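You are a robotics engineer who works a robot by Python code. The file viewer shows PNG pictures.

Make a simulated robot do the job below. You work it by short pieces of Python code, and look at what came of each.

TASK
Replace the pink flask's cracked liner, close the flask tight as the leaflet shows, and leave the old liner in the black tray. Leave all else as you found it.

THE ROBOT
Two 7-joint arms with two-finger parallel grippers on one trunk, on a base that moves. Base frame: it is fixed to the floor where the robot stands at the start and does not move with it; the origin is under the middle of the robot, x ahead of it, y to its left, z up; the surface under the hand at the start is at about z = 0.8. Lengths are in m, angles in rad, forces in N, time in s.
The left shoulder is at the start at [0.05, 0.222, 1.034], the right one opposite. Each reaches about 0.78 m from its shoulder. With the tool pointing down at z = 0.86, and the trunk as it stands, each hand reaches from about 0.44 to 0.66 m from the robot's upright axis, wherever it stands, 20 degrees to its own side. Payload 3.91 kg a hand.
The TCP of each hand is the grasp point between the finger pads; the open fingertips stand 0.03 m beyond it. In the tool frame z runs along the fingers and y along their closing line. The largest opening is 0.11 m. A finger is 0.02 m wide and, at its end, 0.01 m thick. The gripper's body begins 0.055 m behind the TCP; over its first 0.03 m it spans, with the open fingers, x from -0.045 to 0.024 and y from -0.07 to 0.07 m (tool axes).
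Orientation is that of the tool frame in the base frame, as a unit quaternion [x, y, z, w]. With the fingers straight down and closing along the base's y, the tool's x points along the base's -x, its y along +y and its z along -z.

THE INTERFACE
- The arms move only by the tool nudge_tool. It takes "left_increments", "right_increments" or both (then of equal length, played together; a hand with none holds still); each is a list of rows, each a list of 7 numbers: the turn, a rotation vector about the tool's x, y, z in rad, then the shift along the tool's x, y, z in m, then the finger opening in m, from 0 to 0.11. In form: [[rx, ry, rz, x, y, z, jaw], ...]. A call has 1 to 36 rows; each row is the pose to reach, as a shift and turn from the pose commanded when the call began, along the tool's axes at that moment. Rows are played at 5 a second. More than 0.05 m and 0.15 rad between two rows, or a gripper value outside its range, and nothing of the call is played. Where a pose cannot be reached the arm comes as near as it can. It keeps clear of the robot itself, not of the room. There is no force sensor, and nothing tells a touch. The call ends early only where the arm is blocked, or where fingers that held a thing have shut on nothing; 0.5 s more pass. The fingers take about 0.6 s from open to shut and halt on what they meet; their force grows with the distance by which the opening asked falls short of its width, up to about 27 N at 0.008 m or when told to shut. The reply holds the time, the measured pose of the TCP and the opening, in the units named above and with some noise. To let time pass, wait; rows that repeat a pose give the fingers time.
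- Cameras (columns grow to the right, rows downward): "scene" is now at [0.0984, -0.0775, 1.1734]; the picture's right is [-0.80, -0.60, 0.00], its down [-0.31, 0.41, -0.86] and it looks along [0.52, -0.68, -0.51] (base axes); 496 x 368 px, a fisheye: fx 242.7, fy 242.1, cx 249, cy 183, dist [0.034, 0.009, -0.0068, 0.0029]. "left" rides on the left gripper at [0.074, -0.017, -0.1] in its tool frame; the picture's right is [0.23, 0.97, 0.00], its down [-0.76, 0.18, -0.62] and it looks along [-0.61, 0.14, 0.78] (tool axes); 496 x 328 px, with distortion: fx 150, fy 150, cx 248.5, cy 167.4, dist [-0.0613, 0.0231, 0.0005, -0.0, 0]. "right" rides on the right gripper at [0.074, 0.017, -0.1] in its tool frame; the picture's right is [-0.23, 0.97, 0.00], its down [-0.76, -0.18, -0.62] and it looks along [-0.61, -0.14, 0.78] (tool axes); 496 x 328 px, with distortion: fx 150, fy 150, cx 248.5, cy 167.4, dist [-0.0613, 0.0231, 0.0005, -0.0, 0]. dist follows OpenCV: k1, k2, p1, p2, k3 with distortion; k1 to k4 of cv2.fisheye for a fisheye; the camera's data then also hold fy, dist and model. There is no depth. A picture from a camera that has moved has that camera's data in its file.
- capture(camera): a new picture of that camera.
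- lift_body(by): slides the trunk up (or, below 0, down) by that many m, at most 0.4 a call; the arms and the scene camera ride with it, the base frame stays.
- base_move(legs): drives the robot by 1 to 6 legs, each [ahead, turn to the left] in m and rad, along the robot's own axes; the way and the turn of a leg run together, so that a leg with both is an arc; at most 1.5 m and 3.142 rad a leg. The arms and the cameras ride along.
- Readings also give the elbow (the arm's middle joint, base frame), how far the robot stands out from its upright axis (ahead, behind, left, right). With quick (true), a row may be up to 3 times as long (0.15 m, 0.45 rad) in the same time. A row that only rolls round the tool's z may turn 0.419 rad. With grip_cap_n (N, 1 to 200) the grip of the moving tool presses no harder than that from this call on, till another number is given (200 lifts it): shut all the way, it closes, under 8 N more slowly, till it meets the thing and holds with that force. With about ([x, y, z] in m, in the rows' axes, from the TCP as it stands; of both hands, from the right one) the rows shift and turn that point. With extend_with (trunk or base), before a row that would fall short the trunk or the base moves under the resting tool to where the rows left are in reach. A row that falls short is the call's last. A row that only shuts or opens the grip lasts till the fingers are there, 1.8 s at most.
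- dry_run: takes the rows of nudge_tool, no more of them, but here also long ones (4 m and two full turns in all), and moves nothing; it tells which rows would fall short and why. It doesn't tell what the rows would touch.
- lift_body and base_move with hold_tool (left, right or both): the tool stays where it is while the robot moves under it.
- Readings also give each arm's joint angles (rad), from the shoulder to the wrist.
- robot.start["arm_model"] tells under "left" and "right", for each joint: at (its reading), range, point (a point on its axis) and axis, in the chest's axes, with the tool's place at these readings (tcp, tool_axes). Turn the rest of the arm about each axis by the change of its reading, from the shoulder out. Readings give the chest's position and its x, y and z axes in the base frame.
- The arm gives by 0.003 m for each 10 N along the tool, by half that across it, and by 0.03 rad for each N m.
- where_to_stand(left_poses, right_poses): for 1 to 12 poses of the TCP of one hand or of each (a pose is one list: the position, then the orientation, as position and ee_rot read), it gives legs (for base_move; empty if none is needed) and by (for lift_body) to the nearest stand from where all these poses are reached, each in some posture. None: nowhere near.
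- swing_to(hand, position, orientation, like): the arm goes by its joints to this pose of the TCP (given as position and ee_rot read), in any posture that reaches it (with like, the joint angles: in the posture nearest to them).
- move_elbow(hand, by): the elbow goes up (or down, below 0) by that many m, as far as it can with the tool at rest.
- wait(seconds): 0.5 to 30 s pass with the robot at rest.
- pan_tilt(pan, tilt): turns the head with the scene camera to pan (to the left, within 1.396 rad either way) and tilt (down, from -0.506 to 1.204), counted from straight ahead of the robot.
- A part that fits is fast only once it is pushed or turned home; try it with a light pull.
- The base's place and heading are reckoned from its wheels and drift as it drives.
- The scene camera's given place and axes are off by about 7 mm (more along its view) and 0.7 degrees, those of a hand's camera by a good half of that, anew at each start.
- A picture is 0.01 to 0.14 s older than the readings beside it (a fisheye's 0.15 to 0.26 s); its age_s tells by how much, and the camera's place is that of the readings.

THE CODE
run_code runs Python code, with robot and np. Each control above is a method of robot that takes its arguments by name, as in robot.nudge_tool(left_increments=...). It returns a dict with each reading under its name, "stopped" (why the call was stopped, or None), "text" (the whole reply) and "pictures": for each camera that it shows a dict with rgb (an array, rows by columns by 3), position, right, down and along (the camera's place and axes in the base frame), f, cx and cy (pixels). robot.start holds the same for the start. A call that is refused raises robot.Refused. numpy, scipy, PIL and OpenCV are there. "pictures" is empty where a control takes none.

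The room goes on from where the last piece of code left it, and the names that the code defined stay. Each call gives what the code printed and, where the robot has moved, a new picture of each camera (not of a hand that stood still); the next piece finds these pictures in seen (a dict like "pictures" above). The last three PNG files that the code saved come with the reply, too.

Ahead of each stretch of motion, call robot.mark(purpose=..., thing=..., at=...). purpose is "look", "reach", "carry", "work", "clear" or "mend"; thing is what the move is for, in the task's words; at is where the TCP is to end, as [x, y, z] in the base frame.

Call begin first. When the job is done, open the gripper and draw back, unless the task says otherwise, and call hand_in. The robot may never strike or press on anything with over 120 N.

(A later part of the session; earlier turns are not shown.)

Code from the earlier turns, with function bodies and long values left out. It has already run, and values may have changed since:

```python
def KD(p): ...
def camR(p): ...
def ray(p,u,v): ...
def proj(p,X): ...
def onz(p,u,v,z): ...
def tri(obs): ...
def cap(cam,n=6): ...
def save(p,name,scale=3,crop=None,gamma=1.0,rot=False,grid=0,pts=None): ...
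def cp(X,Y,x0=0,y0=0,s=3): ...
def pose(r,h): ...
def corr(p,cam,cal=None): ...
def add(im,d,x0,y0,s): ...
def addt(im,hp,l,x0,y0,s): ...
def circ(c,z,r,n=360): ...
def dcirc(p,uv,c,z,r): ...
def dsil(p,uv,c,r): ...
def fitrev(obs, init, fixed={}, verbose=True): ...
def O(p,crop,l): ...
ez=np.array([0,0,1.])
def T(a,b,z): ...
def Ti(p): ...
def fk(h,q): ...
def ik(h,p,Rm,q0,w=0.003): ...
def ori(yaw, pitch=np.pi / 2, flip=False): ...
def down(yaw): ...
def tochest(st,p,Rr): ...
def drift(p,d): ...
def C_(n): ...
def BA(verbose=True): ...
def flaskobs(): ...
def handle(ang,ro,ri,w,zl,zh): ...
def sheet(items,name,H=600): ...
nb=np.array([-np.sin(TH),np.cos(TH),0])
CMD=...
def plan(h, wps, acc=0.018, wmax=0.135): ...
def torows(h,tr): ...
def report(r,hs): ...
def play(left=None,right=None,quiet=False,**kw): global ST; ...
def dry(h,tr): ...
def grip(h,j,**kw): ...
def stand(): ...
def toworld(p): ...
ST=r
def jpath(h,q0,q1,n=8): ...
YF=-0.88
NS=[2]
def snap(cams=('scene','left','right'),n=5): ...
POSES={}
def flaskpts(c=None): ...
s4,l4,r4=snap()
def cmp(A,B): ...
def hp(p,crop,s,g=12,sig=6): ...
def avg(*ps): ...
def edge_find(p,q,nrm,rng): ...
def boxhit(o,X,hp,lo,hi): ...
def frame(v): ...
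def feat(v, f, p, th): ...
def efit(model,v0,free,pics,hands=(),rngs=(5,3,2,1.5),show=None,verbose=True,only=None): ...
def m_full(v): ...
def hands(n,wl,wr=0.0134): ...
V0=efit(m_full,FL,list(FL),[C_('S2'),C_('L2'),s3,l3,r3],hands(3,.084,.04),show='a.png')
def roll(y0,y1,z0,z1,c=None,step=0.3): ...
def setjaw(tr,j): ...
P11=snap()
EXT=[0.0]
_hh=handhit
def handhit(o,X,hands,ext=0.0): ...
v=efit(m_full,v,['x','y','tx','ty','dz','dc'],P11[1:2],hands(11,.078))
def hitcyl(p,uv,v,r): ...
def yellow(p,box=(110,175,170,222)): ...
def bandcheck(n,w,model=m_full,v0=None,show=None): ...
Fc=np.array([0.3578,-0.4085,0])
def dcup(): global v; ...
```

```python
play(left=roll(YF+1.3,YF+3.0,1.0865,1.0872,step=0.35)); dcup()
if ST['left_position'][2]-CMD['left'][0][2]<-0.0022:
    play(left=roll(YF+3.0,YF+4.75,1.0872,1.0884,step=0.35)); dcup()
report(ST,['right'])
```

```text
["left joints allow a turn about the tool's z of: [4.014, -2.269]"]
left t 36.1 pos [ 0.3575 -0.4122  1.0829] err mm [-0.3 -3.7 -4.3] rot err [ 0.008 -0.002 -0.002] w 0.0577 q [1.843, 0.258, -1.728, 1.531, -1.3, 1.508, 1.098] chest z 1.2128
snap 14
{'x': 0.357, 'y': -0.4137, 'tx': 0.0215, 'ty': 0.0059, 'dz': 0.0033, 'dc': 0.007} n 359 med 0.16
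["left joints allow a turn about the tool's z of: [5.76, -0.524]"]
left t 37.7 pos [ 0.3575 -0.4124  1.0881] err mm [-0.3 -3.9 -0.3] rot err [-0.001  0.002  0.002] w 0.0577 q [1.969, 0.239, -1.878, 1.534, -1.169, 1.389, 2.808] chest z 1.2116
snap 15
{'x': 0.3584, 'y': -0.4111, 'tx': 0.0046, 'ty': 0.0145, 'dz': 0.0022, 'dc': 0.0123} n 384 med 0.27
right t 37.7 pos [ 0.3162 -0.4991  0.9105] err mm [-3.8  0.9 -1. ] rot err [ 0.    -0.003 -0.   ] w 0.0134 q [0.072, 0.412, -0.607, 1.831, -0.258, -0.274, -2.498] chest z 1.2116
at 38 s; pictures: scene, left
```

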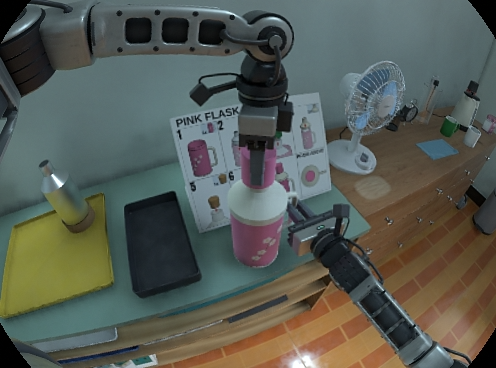

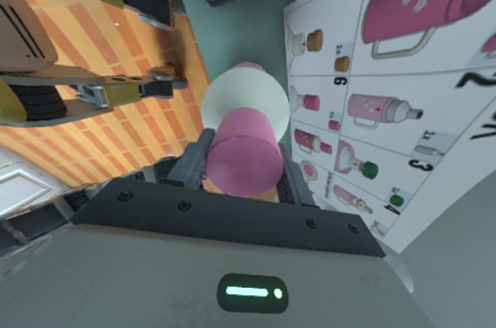

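```python
CUPS=T(0.565,0.39,0)
robot.mark(purpose='carry',thing="flask's cup",at=(CUPS+ez*0.848).tolist())
y0=YF+4.75
tr=plan('left',[dict(p=Fc+ez*1.17,R=down(y0-0.1),v=0.025,blend=0.025),dict(p=T(0.51,-0.08,1.15),R=down(y0-0.55),blend=0.08),dict(p=CUPS+ez*0.96,R=down(y0-1.9),blend=0.06),dict(p=CUPS+ez*0.868,R=down(y0-2.0),v=0.03)])
dry('left',tr); play(left=tr)
s,l,r_=snap()
save(s,'a.png',7,(190,130,330,280),0.8,grid=10)
save(l,'b.png',3,None,0.8,grid=20)
save(s,'c.png',6,(0,140,220,330),0.8,grid=10)
```

```text
24 rows: every row is in reach
["left joints allow a turn about the tool's z of: [2.269, -4.189]"]
left t 42.8 pos [0.6698 0.148  0.8652] err mm [-0.3 -1.3 -2.8] rot err [-0.002 -0.003 -0.001] w 0.0576 q [1.986, 1.958, -2.32, 1.532, -1.721, 1.204, -0.73] chest z 1.2137
snap 16
at 43 s; pictures: scene, left, a.png, b.png, c.png
```

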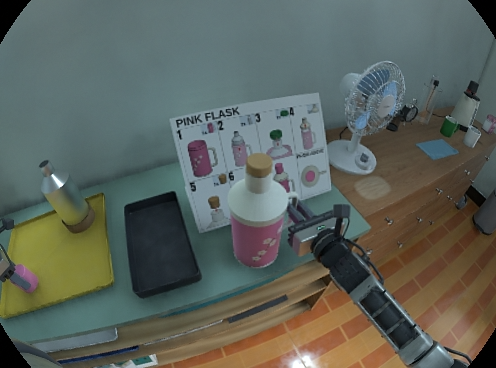

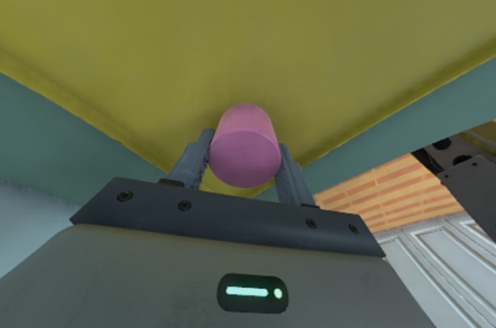

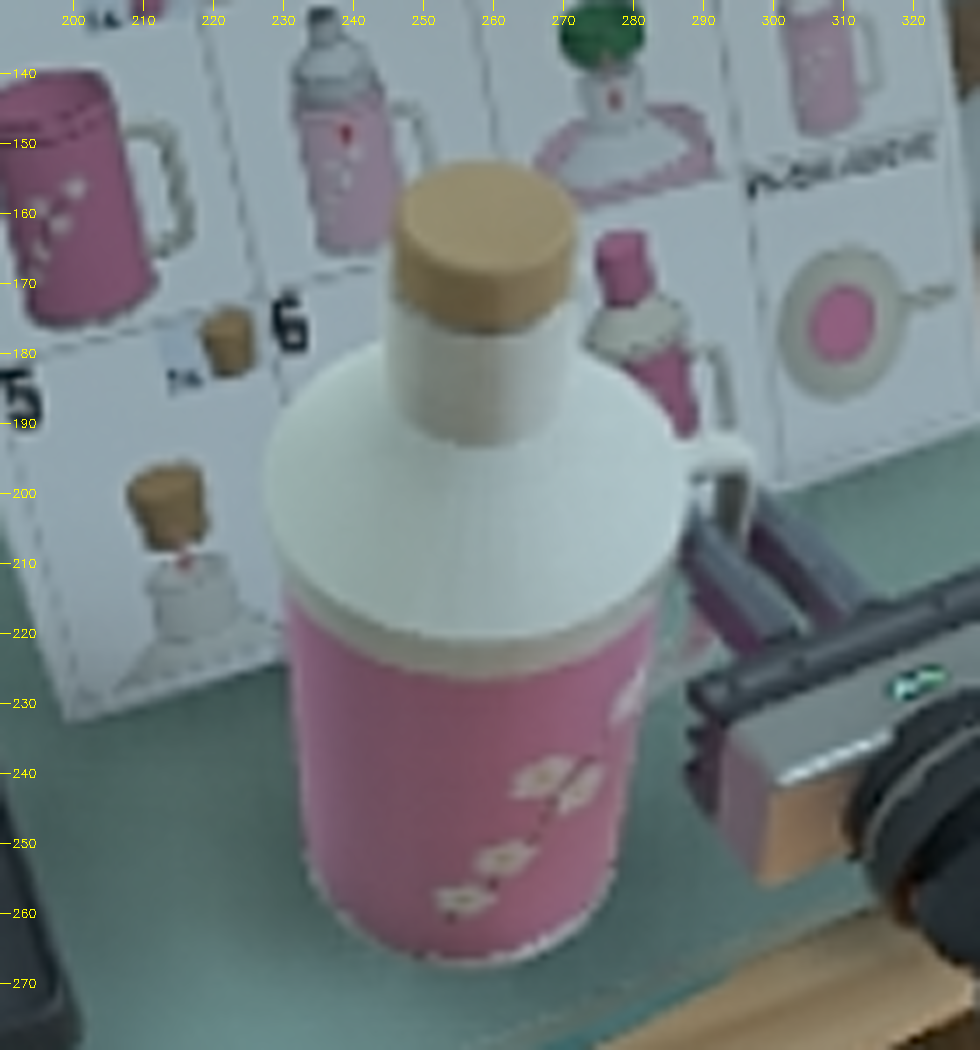

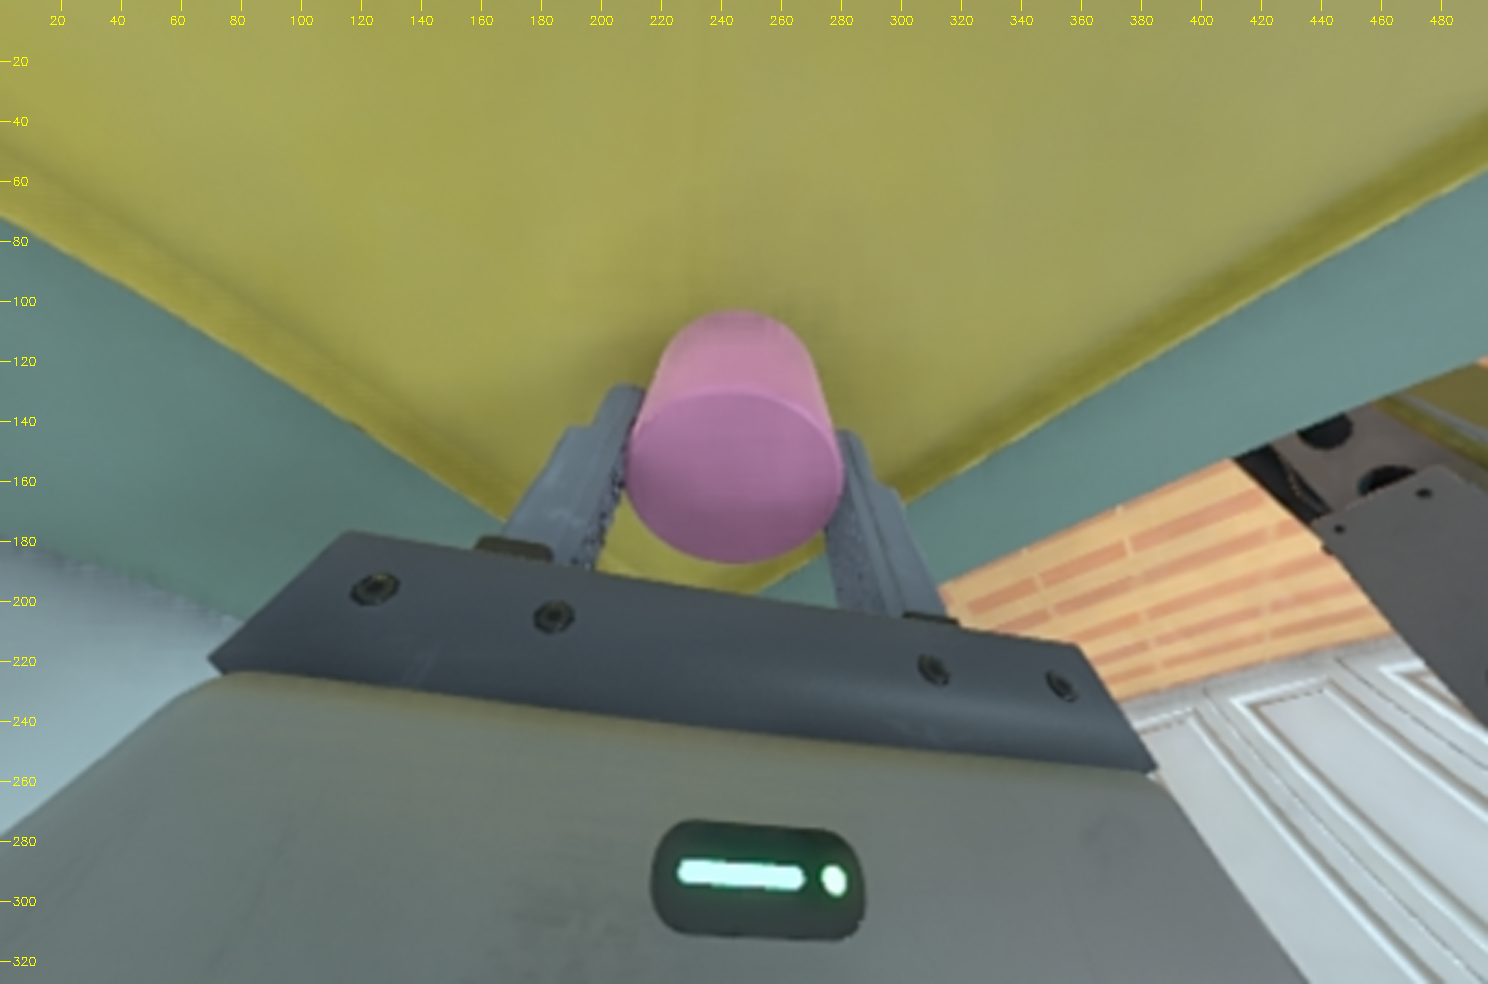

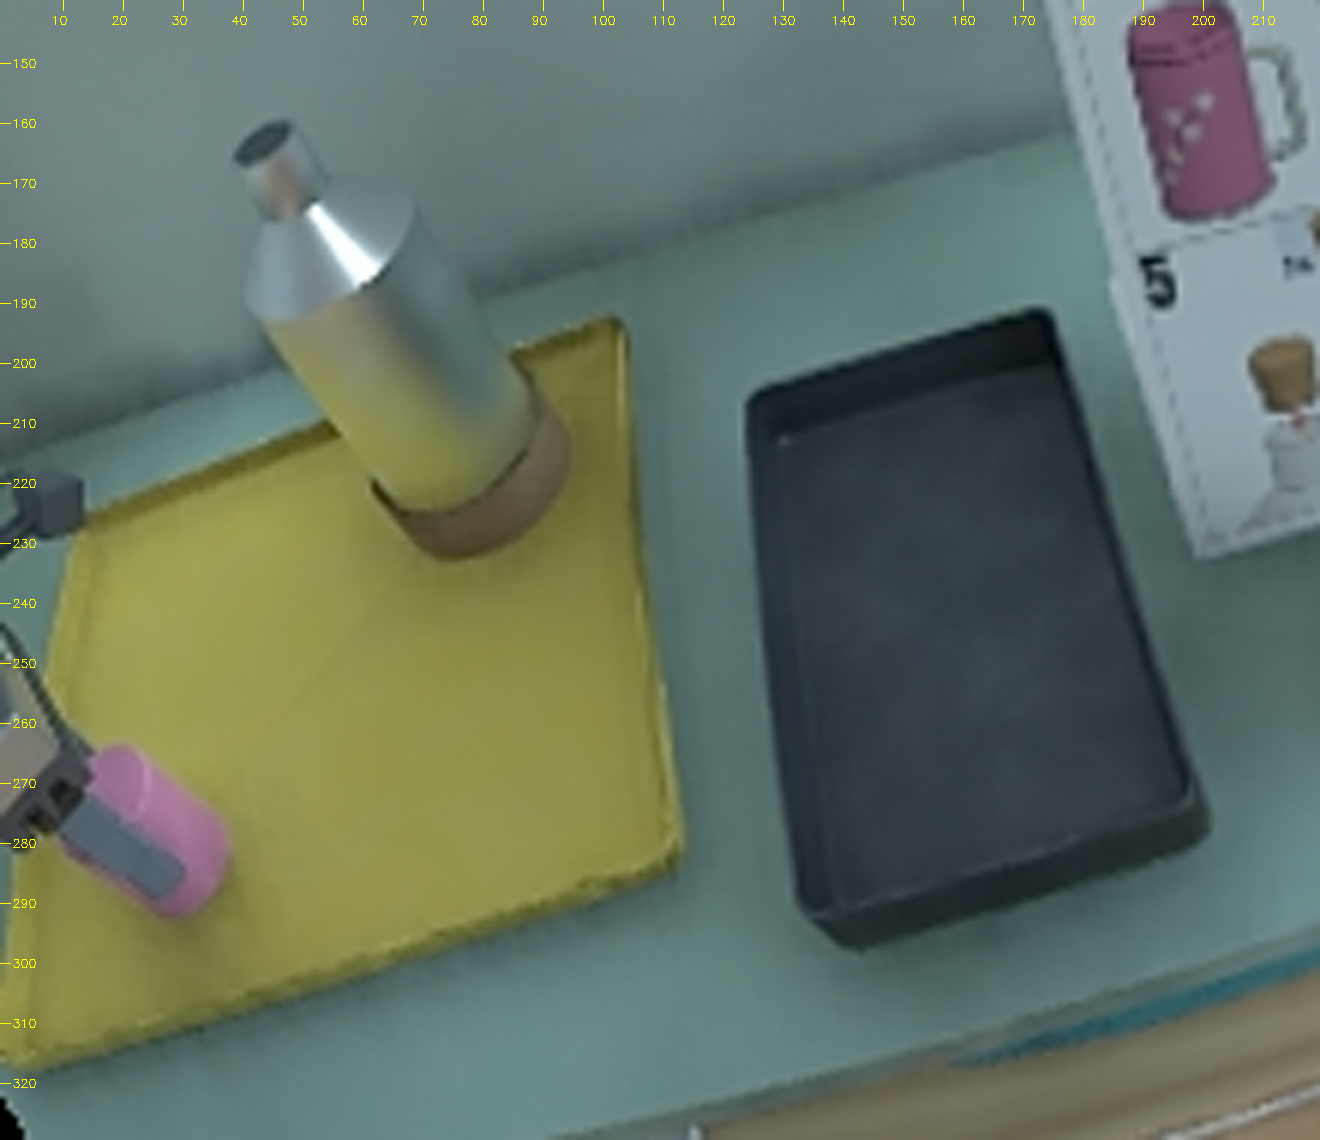

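```python
def m_cyl(v):
    z0=v['zb'];z1=v['zb']+v['h'];r=v['r']
    return {'lo':('c',z0,r),'hi':('c',z1,r),'side':('s',z0,z1,r)},[(z0,r),(z1,r)]
for n in (5,12,14,15,16):
    p=POSES[n][0][0]; u=efit(m_cyl,dict(x=p[0],y=p[1],zb=p[2]-.047,h=.0589,r=.0287,zp=p[2]),['x','y','zb','tx','ty'],[C_('L%d'%n)],hands(n,.0575),rngs=(7,4,2,1.5),show='a.png',verbose=False)
    print(n,POSES[n][0][1].inv().apply(np.array([u['x'],u['y'],u['zb']])-p),u['tx'],u['ty'])
def m_cork(v):
    s=v.get('ds',0);k=v.get('dk',0)+s
    fs={'bot':('c',v['z0'],v['rb']),'body':('s',v['z0']+.01,v['z1']-.01,v['rb']),'b1':('c',v['z1']+s,v['rs']),'b2':('c',v['z2']+s,v['rs']),'n1':('c',v['zn1']+s,v['rn']),'neck':('s',v['zn1']+s,v['zn2']+s,v['rn']),'k1':('c',v['zk1']+k,v['rk']),'k2':('c',v['zk2']+k,v['rk'])}
    return fs,[(v['z0'],v['rb']),(v['z1']+s-1e-4,v['rb']),(v['z1']+s,v['rs']),(v['z2']+s,v['rs']),(v['zn1']+s,v['rn']),(min(v['zn2']+s,v['zk1']+k-1e-4),v['rn']),(v['zk1']+k,v['rk']),(v['zk2']+k,v['rk'])]
u=dict(V0,x=.358,y=-.411,zn1=1.024,zn2=1.055,rn=.022,zk1=1.056,zk2=1.071,rk=.021)
u=efit(m_cork,u,['x','y','tx','ty'],[s],hands(16,.0575),only=[['bot','body','b1','b2']])
VK=efit(m_cork,u,['zn1','rn','zk1','zk2','rk'],[s],hands(16,.0575),rngs=(3,2,1.5),show='b.png')
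efit(m_cork,u,['x','y','dz'],[r_],hands(16,.0575))
```

```text
5 [ 0.0016 -0.0002  0.0489] -0.016832069102560868 -0.018680453592407612
12 [0.0012 0.0001 0.0466] -0.017622588912626094 0.005484661495460404
14 [0.0027 0.002  0.041 ] 0.0024514192399534597 -0.015992312724825344
15 [0.0021 0.0011 0.0451] 0.01803428236502082 0.014295440414043112
16 [0.0045 0.0013 0.0544] -0.018829467452971968 -0.02716642244936629
{'x': 0.3568, 'y': -0.4102, 'tx': -0.0033, 'ty': -0.0021} n 313 med 0.11
{'zn1': 1.024, 'rn': 0.022, 'zk1': 1.0622, 'zk2': 1.0731, 'rk': 0.0222} n 561 med 0.14
{'x': 0.3572, 'y': -0.4113, 'dz': -0.0012} n 102 med 0.28
at 43 s; pictures: a.png, b.png
```

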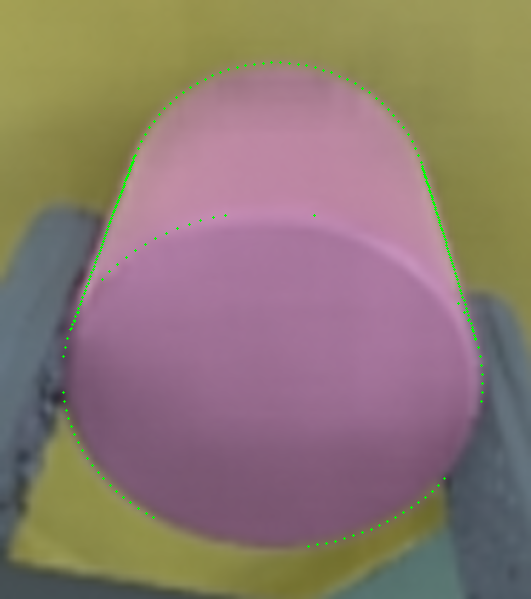

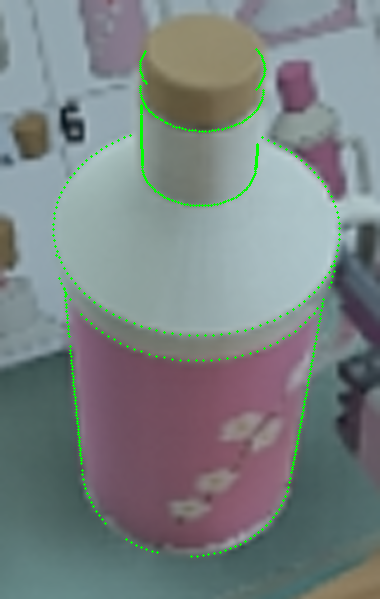

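```python
sheet([(C_('L%d'%n),(190,85,305,205),None) for n in(12,14,15,16)],'a.png',400)
sheet([(C_('R11'),(0,0,280,250),None),(C_('R16'),(0,0,280,250),None)],'b.png',600)
report(ST,['right'])
u2=efit(m_cork,VK,['x','y','dz'],[r_],hands(16,.0575)); print(hitcyl(r_,yellow(r_),u2,V0['rb']))
VK=efit(m_cork,dict(VK,zk2=1.079),['zn1','rn','zk1','zk2','rk'],[s],hands(16,.0575),rngs=(2,1.5),show='c.png')
```

```text
right t 42.8 pos [ 0.3161 -0.4992  0.9105] err mm [-3.9  0.8 -1. ] rot err [0.004 0.001 0.005] w 0.0134 q [0.073, 0.415, -0.609, 1.829, -0.255, -0.272, -2.496] chest z 1.2137
{'x': 0.3572, 'y': -0.4113, 'dz': -0.0012} n 102 med 0.28
[-2.9574  0.9297]
{'zn1': 1.024, 'rn': 0.022, 'zk1': 1.061, 'zk2': 1.0809, 'rk': 0.0211} n 631 med 0.14
at 43 s; pictures: a.png, b.png, c.png
```

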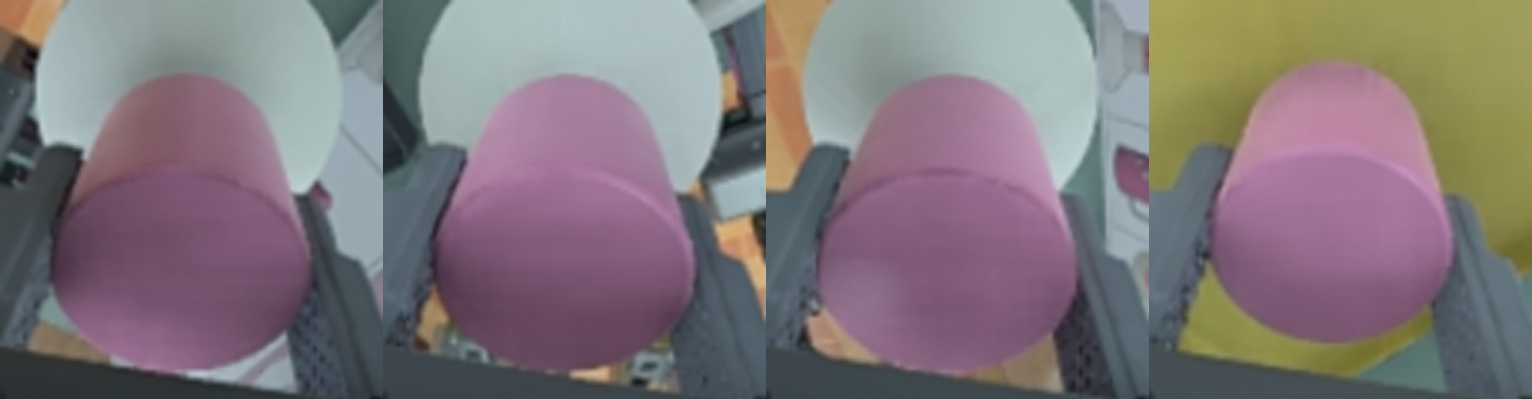

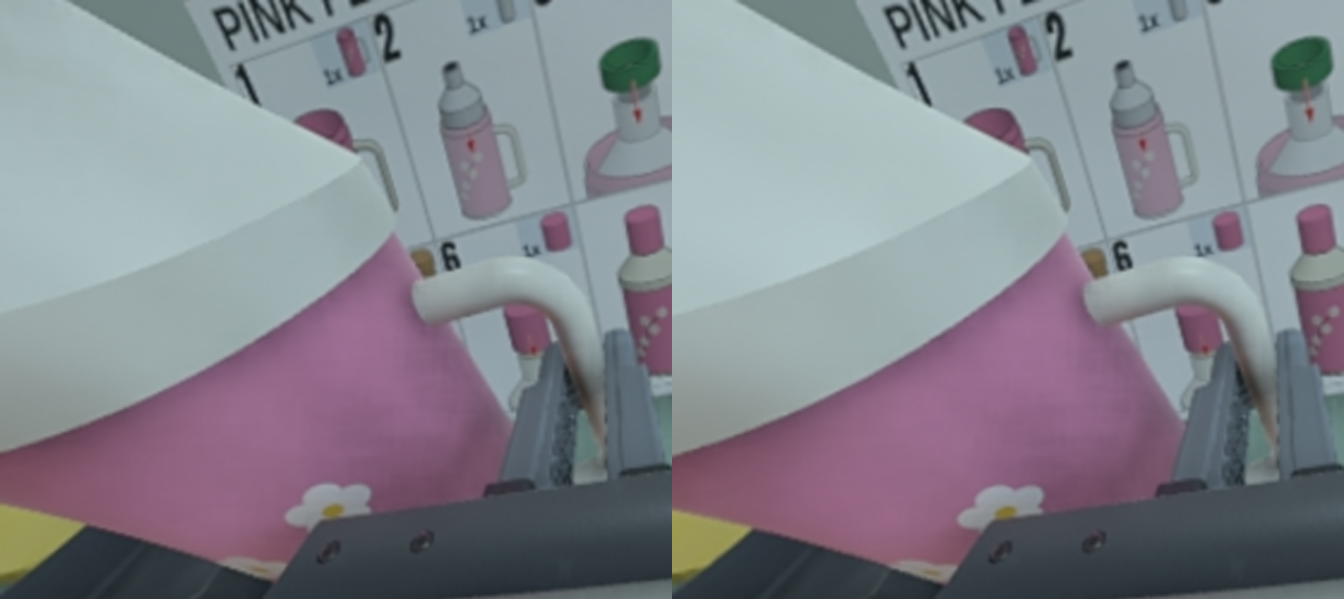

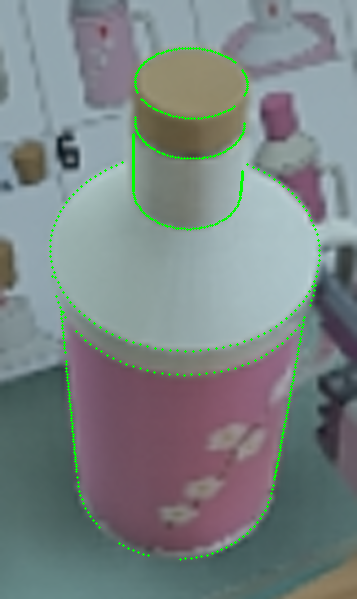

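```python
def lower(z,v=0.005,**kw): 
    p=CMD['left'][0].copy(); p[2]=z; return play(left=plan('left',[dict(p=p,v=v)]),**kw)
robot.mark(purpose='carry',thing="flask's cup",at=(CUPS+ez*0.858).tolist())
lower(0.8585)
l,=snap(('left',))
sheet([(C_('L16'),(150,60,345,215),None),(l,(150,60,345,215),None)],'a.png',500)
```

```text
["left joints allow a turn about the tool's z of: [2.269, -4.189]"]
left t 43.7 pos [0.6707 0.1466 0.8613] err mm [ 0.6 -2.7  2.8] rot err [0.001 0.002 0.002] w 0.0576 q [1.988, 1.941, -2.349, 1.515, -1.707, 1.185, -0.73] chest z 1.213
snap 17
at 44 s; pictures: scene, left, a.png
```

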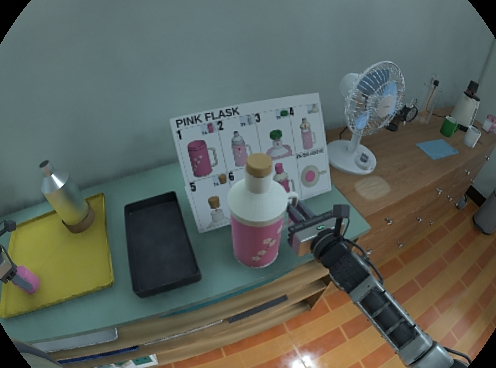

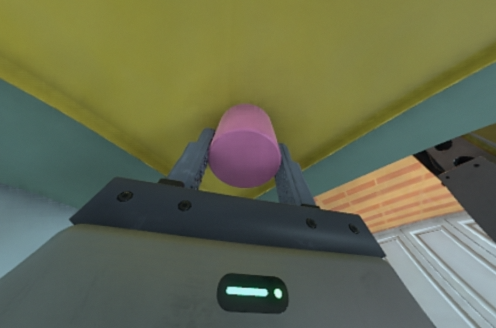

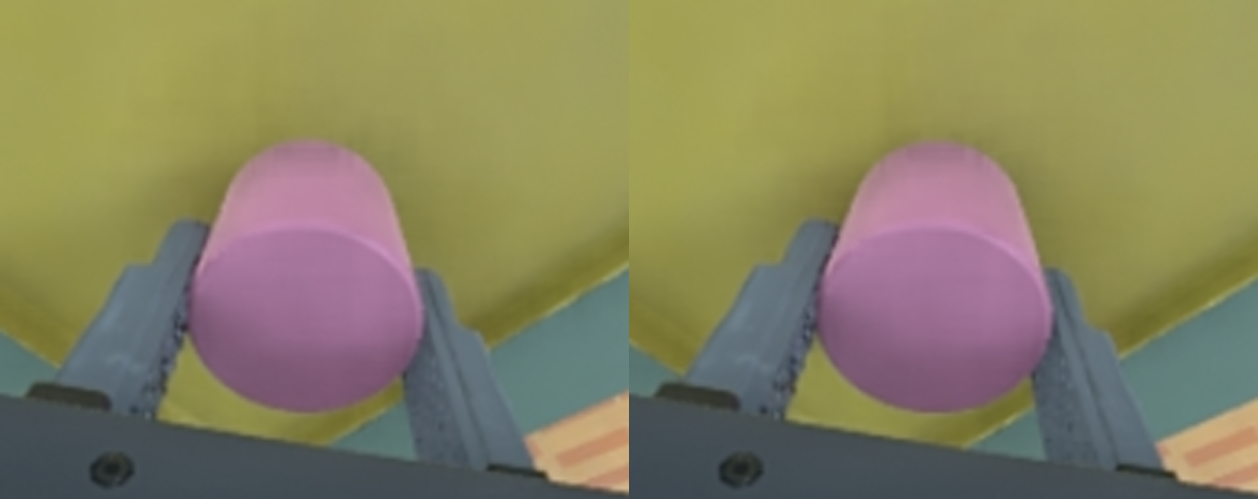

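```python
CUPREST=(CMD['left'][0].copy(),pose(ST,'left'))
robot.mark(purpose='clear',thing="flask's cup",at=(CUPS+ez*0.96).tolist())
grip('left',0.08)
l,=snap(('left',)); p=CUPREST[1][0]
VCUP=efit(m_cyl,dict(x=p[0],y=p[1],zb=.805,h=.0589,r=.0287),['x','y','zb'],[l],hands(NS[0],.08),rngs=(7,4,2,1.5))
F=np.array([VK['x'],VK['y'],0]); OFFL=np.array([0,-0.002,-0.0005])
robot.mark(purpose='reach',thing="flask's cork",at=(F+ez*1.094).tolist())
YK=-0.385
tr=plan('left',[dict(p=CUPS+ez*0.98,R=down(y0-2.1),blend=0.06),dict(p=T(0.51,-0.05,1.165),R=down(0.1),blend=0.08),dict(p=F-OFFL+ez*1.165,R=down(YK),jaw=0.07,blend=0.03),dict(p=F-OFFL+ez*1.094,v=0.02)])
dry('left',tr); play(left=tr)
s,l,r_=snap()
VK=efit(m_cork,VK,['x','y','zn1','rn','zk1','zk2','rk'],[s,l],hands(NS[0],.07),rngs=(3,2,1.5),show='a.png')
efit(m_cork,VK,['x','y','dz'],[l],hands(NS[0],.07),rngs=(3,2,1.5),only=[['k1','k2']])
save(l,'b.png',7,(170,50,330,190),0.8,grid=10)
```

```text
["left joints allow a turn about the tool's z of: [2.269, -4.189]"]
left t 44.4 pos [0.6699 0.1465 0.859 ] err mm [-0.2 -2.8  0.5] rot err [0.001 0.002 0.002] w 0.0805 q [1.991, 1.937, -2.36, 1.511, -1.703, 1.175, -0.73] chest z 1.2139
snap 18
{'x': 0.6706, 'y': 0.142, 'zb': 0.806} n 256 med 0.17
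25 rows: every row is in reach
["left joints allow a turn about the tool's z of: [1.571, -4.887]"]
left t 49.9 pos [ 0.3551 -0.4106  1.0914] err mm [-1.7 -2.4 -3.1] rot err [-0.002  0.002 -0.002] w 0.0705 q [1.808, 0.267, -1.66, 1.532, -1.337, 1.553, -1.393] chest z 1.2148
snap 19
{'x': 0.3568, 'y': -0.4097, 'zn1': 1.0264, 'rn': 0.0238, 'zk1': 1.0622, 'zk2': 1.0816, 'rk': 0.0216} n 1036 med 0.25
{'x': 0.3567, 'y': -0.4094, 'dz': 0.0004} n 128 med 0.23
at 50 s; pictures: scene, left, a.png, b.png
```

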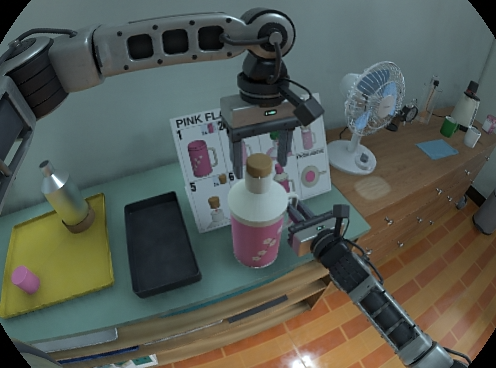

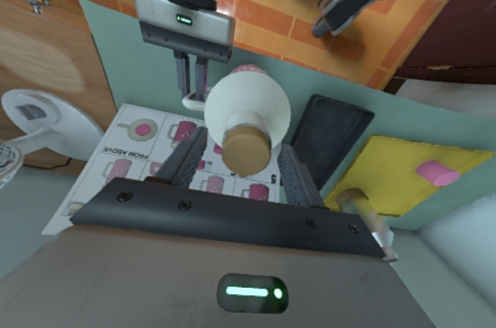

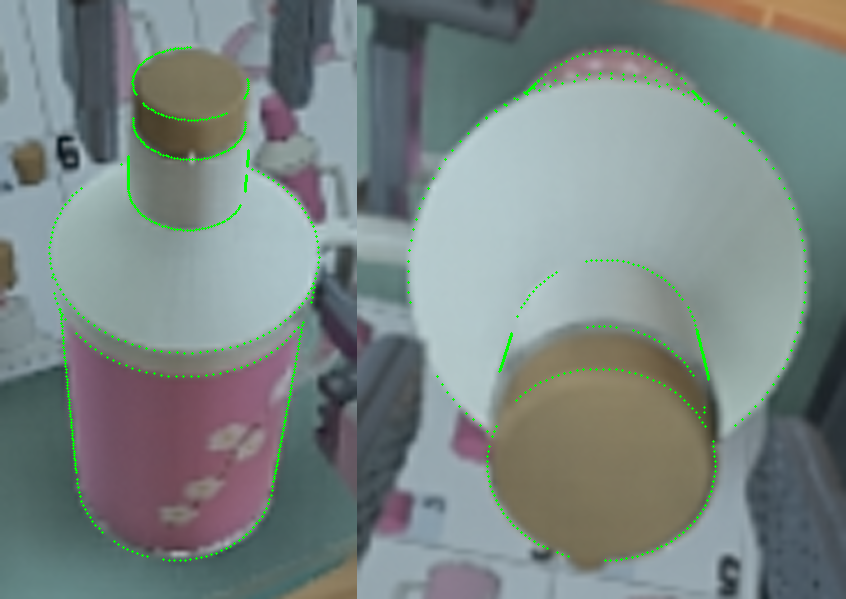

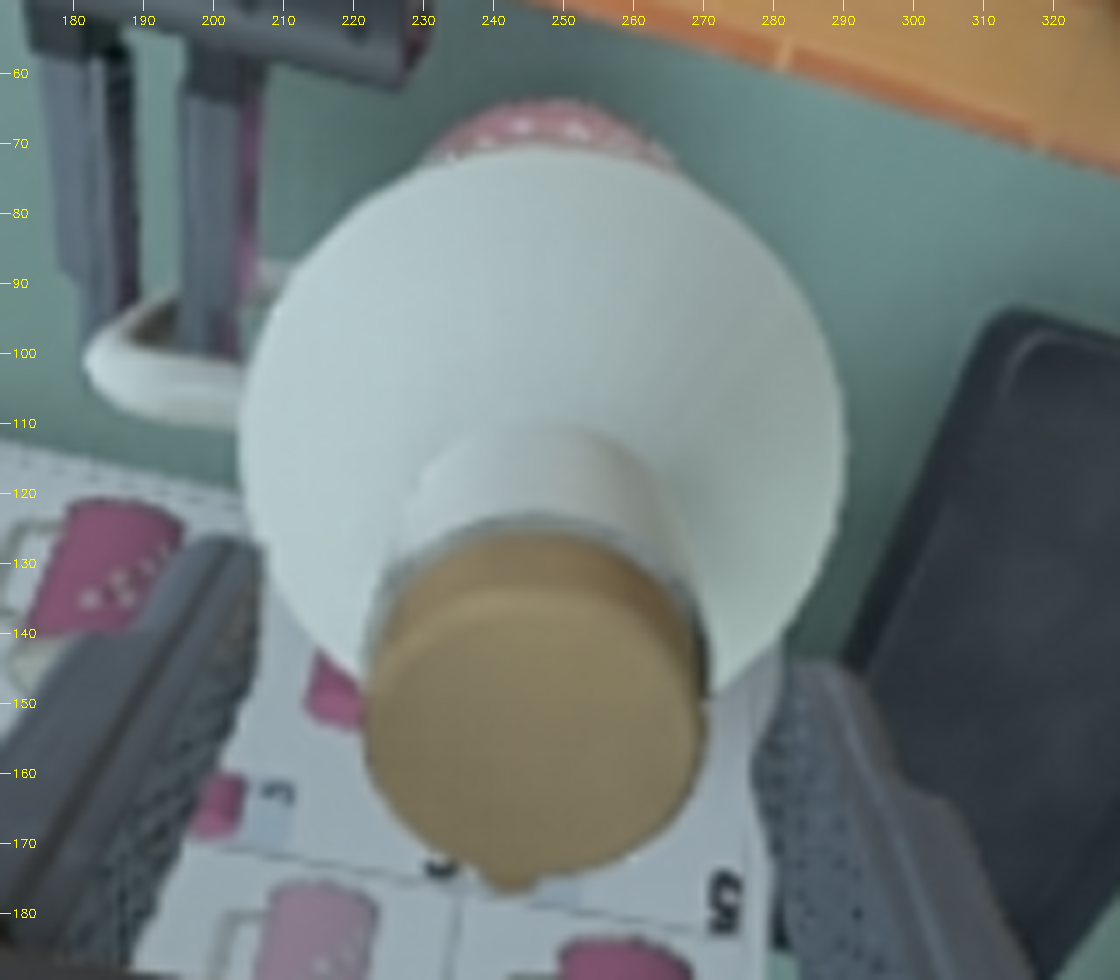

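```python
Fc=CMD['left'][0]*[1,1,0]+[0.001,0.0005,0]
robot.mark(purpose='work',thing="flask's cork",at=(F+ez*1.103).tolist())
play(left=[(Fc+ez*1.096,down(YK),0.062),(Fc+ez*1.096,down(YK),0.0)])
PA=snap(); CORK0=(CMD['left'][0].copy(),pose(ST,'left'),NS[0])
lower(1.104,0.004); report(ST,['right'])
PB=snap(); cmp(PA,PB)
```

```text
["left joints allow a turn about the tool's z of: [1.571, -4.887]"]
left t 51.1 pos [ 0.3575 -0.411   1.0948] err mm [-0.3 -3.3 -1.2] rot err [ 0.002 -0.    -0.002] w 0.0427 q [1.813, 0.271, -1.658, 1.532, -1.335, 1.56, -1.395] chest z 1.2148
snap 20
["left joints allow a turn about the tool's z of: [1.571, -4.887]"]
left t 52.2 pos [ 0.358  -0.4102  1.1025] err mm [ 0.2 -2.5 -1.5] rot err [ 0.002 -0.     0.001] w 0.0427 q [1.826, 0.272, -1.648, 1.527, -1.325, 1.576, -1.4] chest z 1.2148
right t 52.2 pos [ 0.3164 -0.4991  0.9105] err mm [-3.6  0.9 -1. ] rot err [ 0.002  0.001 -0.002] w 0.0134 q [0.073, 0.412, -0.609, 1.827, -0.258, -0.274, -2.496] chest z 1.2148
snap 21
at 52 s; pictures: scene, left, a.png, b.png, c.png
```

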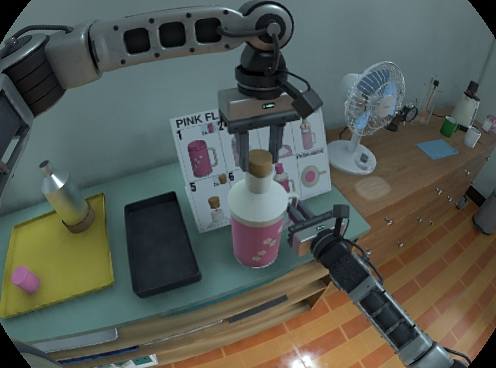

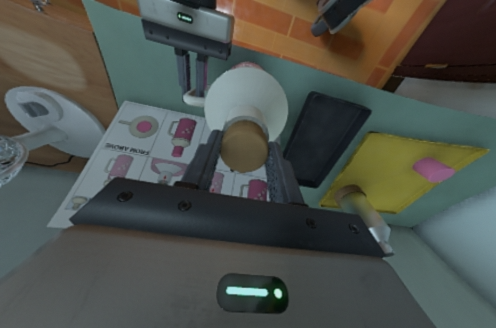

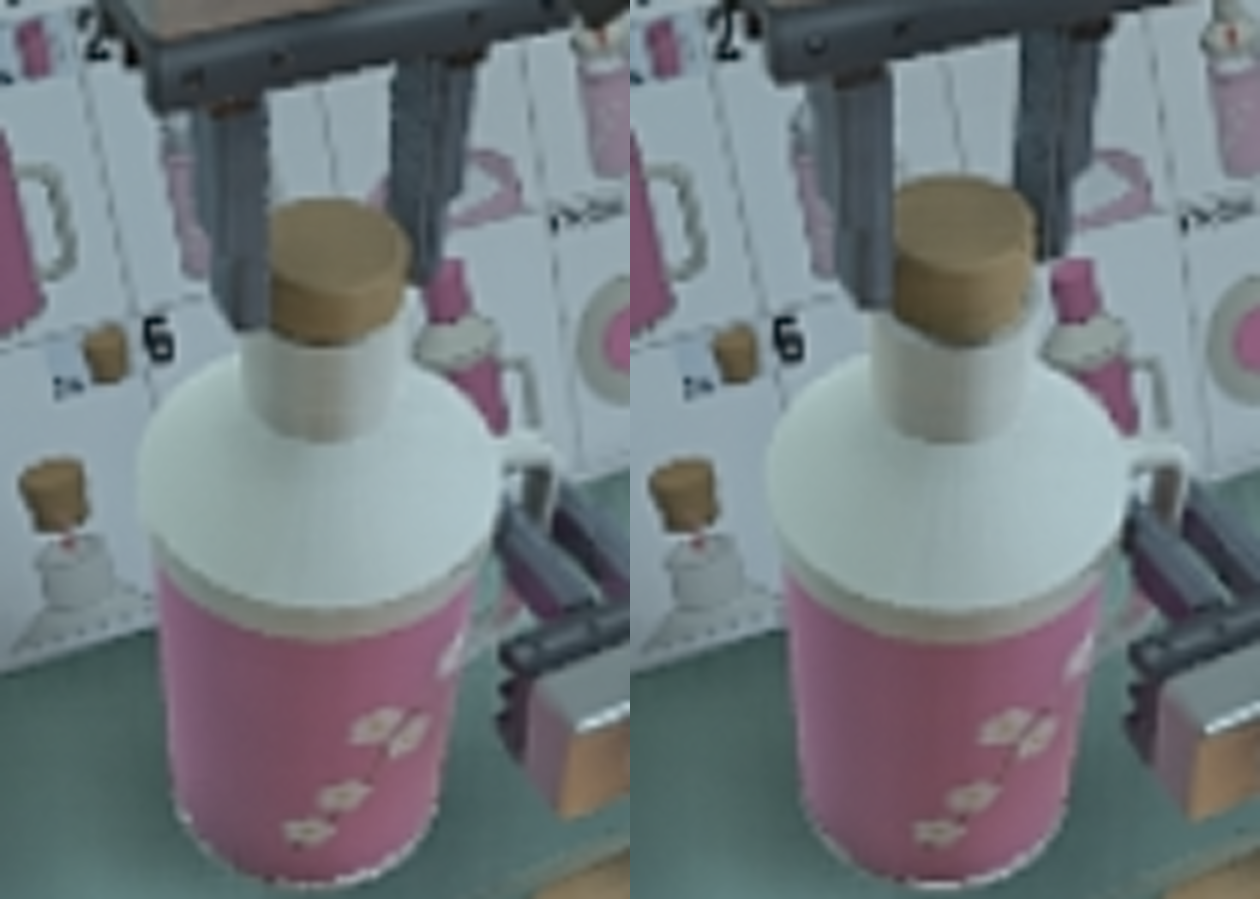

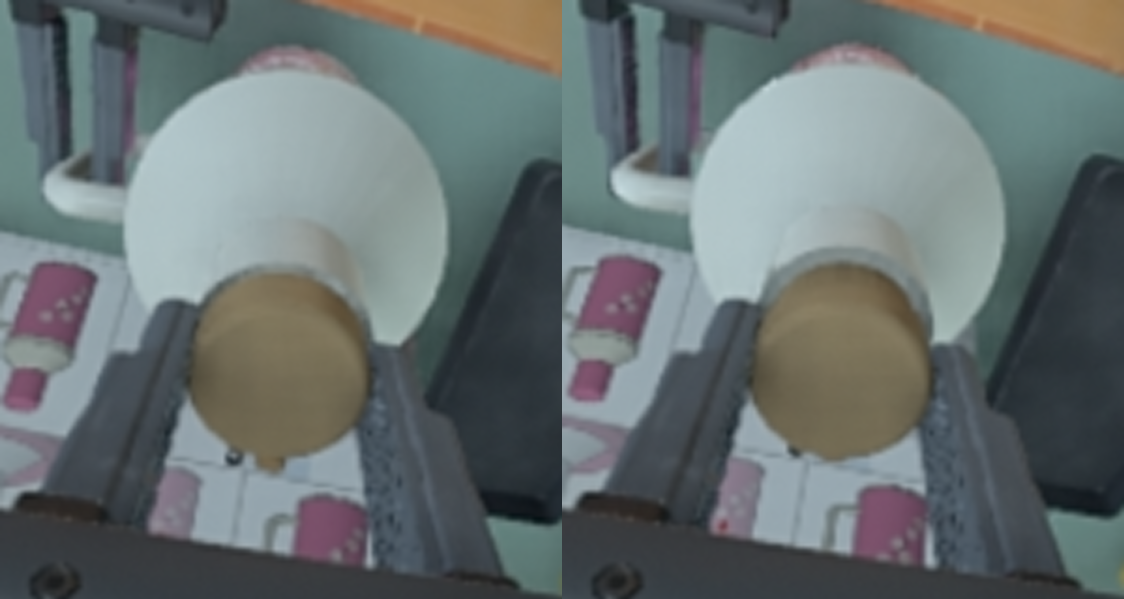

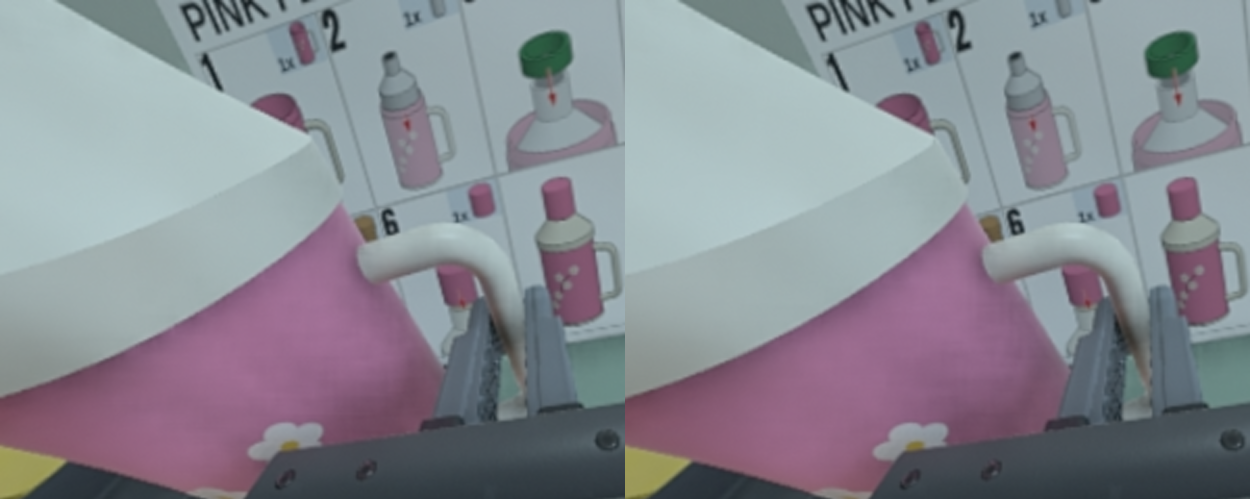

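```python
CORKS=T(0.565,0.285,0)
robot.mark(purpose='carry',thing="flask's cork",at=(CORKS+ez*0.86).tolist())
play(left=plan('left',[dict(p=Fc+ez*1.165,v=0.02,blend=0.015),dict(p=Fc+nb*0.03+ez*1.168,R=down(YK+0.05))]))
s,l,r_=snap()
save(s,'a.png',9,(200,90,320,230),0.8,grid=10)
save(l,'b.png',7,(170,50,330,190),0.8,grid=10)
```

```text
["left joints allow a turn about the tool's z of: [1.571, -4.887]"]
left t 53.8 pos [ 0.3672 -0.3821  1.166 ] err mm [-1.9 -2.2 -2. ] rot err [-0.002 -0.002  0.001] w 0.0427 q [1.955, 0.351, -1.595, 1.571, -1.21, 1.676, -1.36] chest z 1.2119
snap 22
at 54 s; pictures: scene, left, a.png, b.png
```

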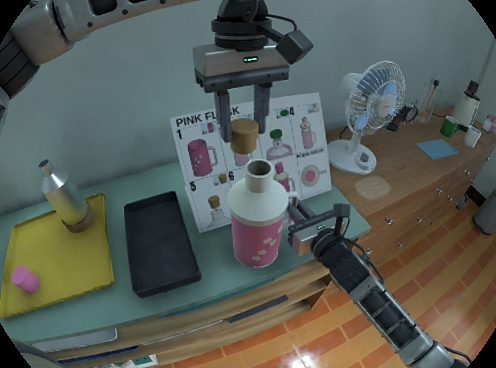

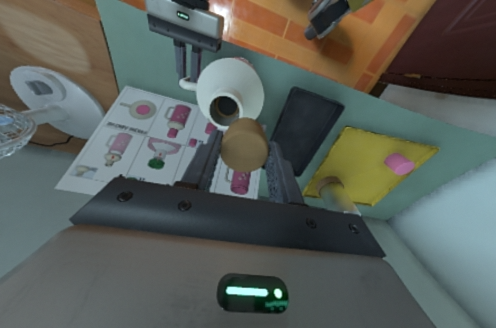

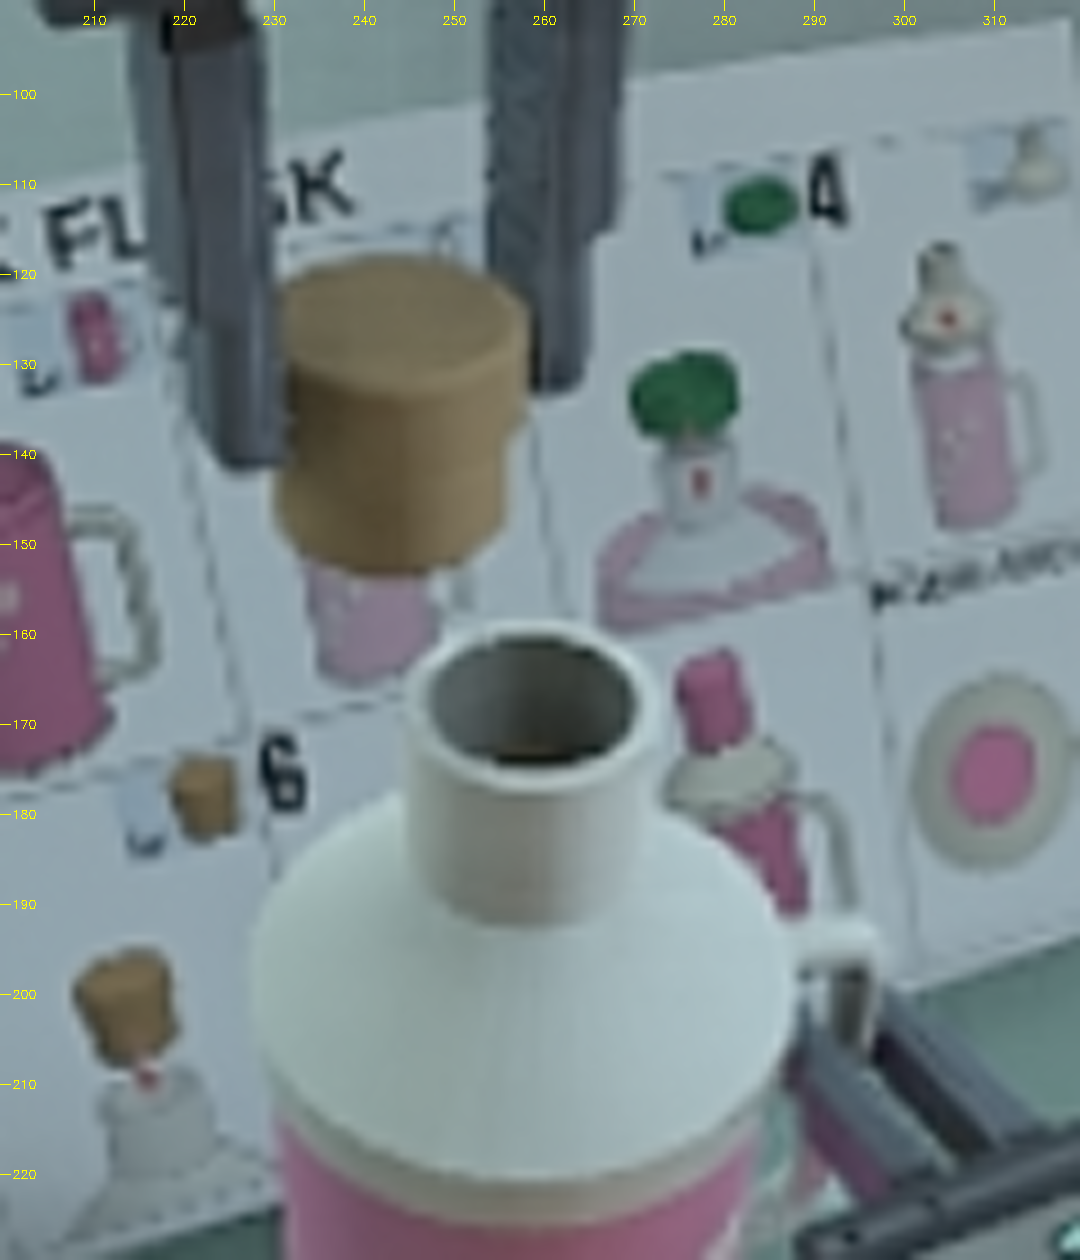

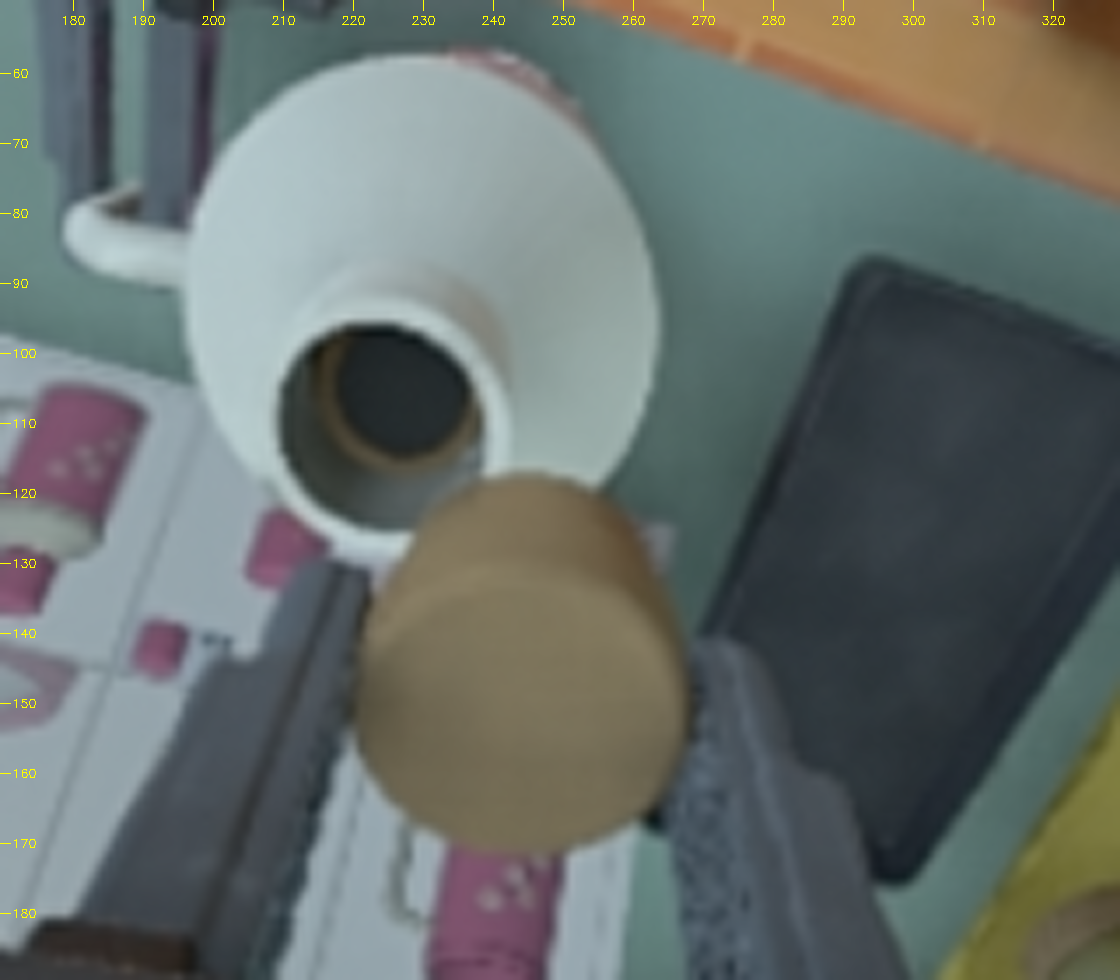

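```python
def m_ck(v):
    z2=v['zt'];z1=z2-v['hh'];z0=z2-v['h']
    return {'top':('c',z2,v['r']),'mid':('c',z1,v['r']),'lo':('c',z0,v['rp']),'side':('s',z1,z2,v['r']),'plug':('s',z0,z1,v['rp'])},[(z0,v['rp']),(z1-1e-4,v['rp']),(z1,v['r']),(z2,v['r'])]
p=POSES[22][0][0]
CK=efit(m_ck,dict(x=p[0]-.001,y=p[1]+.001,zt=p[2]-.0135,hh=.019,h=.037,r=.0215,rp=.0185),['x','y','zt','h','rp','r'],[s,l],hands(22,.0427),rngs=(3,2,1.5),show='a.png',only=[['top','lo','side','plug'],['top','lo','side']])
print('cork in hand',np.array([CK['x'],CK['y'],CK['zt']-CK['h']])-p)
def m_sh(v):
    s=v.get('ds',0)
    fs={'bot':('c',v['z0'],v['rb']),'body':('s',v['z0']+.01,v['z1']-.01,v['rb']),'b1':('c',v['z1']+s,v['rs']),'b2':('c',v['z2']+s,v['rs']),'n1':('c',v['zn1']+s,v['rn']),'neck':('s',v['zn1']+s,v['zn2']+s,v['rn']),'n2':('c',v['zn2']+s,v['rn']),'ni':('c',v['zn2']+s,v['ri'])}
    return fs,[(v['z0'],v['rb']),(v['z1']+s-1e-4,v['rb']),(v['z1']+s,v['rs']),(v['z2']+s,v['rs']),(v['zn1']+s,v['rn']),(v['zn2']+s,v['rn'])]
VS=efit(m_sh,dict(VK,zn2=1.061,ri=.019),['x','y','zn1','rn','zn2','ri'],[s,l],hands(22,.0427),rngs=(2,2,1.5),show='b.png')
zc=0.805+p[2]-(CK['zt']-CK['h']); print(zc); assert 0.848<zc<0.865
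tr=plan('left',[dict(p=T(0.51,-0.06,1.14),R=down(YK+0.3),blend=0.08),dict(p=CORKS+ez*0.95,R=down(0.15),blend=0.05),dict(p=CORKS+ez*(zc+0.015),v=0.03),dict(p=CORKS+ez*(zc-0.0005),v=0.006)])
dry('left',tr); play(left=tr)
```

```text
{'x': 0.3679, 'y': -0.3846, 'zt': 1.1524, 'h': 0.0373, 'rp': 0.0196, 'r': 0.0222} n 396 med 0.19
cork in hand [ 0.0007 -0.0025 -0.0508]
{'x': 0.3567, 'y': -0.4112, 'zn1': 1.0267, 'rn': 0.0245, 'zn2': 1.0637, 'ri': 0.0199} n 996 med 0.27
0.8558469086855391
20 rows: every row is in reach
["left joints allow a turn about the tool's z of: [0.873, -4.887]"]
left t 58.2 pos [0.6295 0.0499 0.8561] err mm [-1.2 -2.   0.8] rot err [ 0.004  0.    -0.002] w 0.0427 q [1.627, 1.733, -2.196, 1.773, -1.71, 1.021, -2.028] chest z 1.2135
at 58 s; pictures: scene, left, a.png, b.png
```

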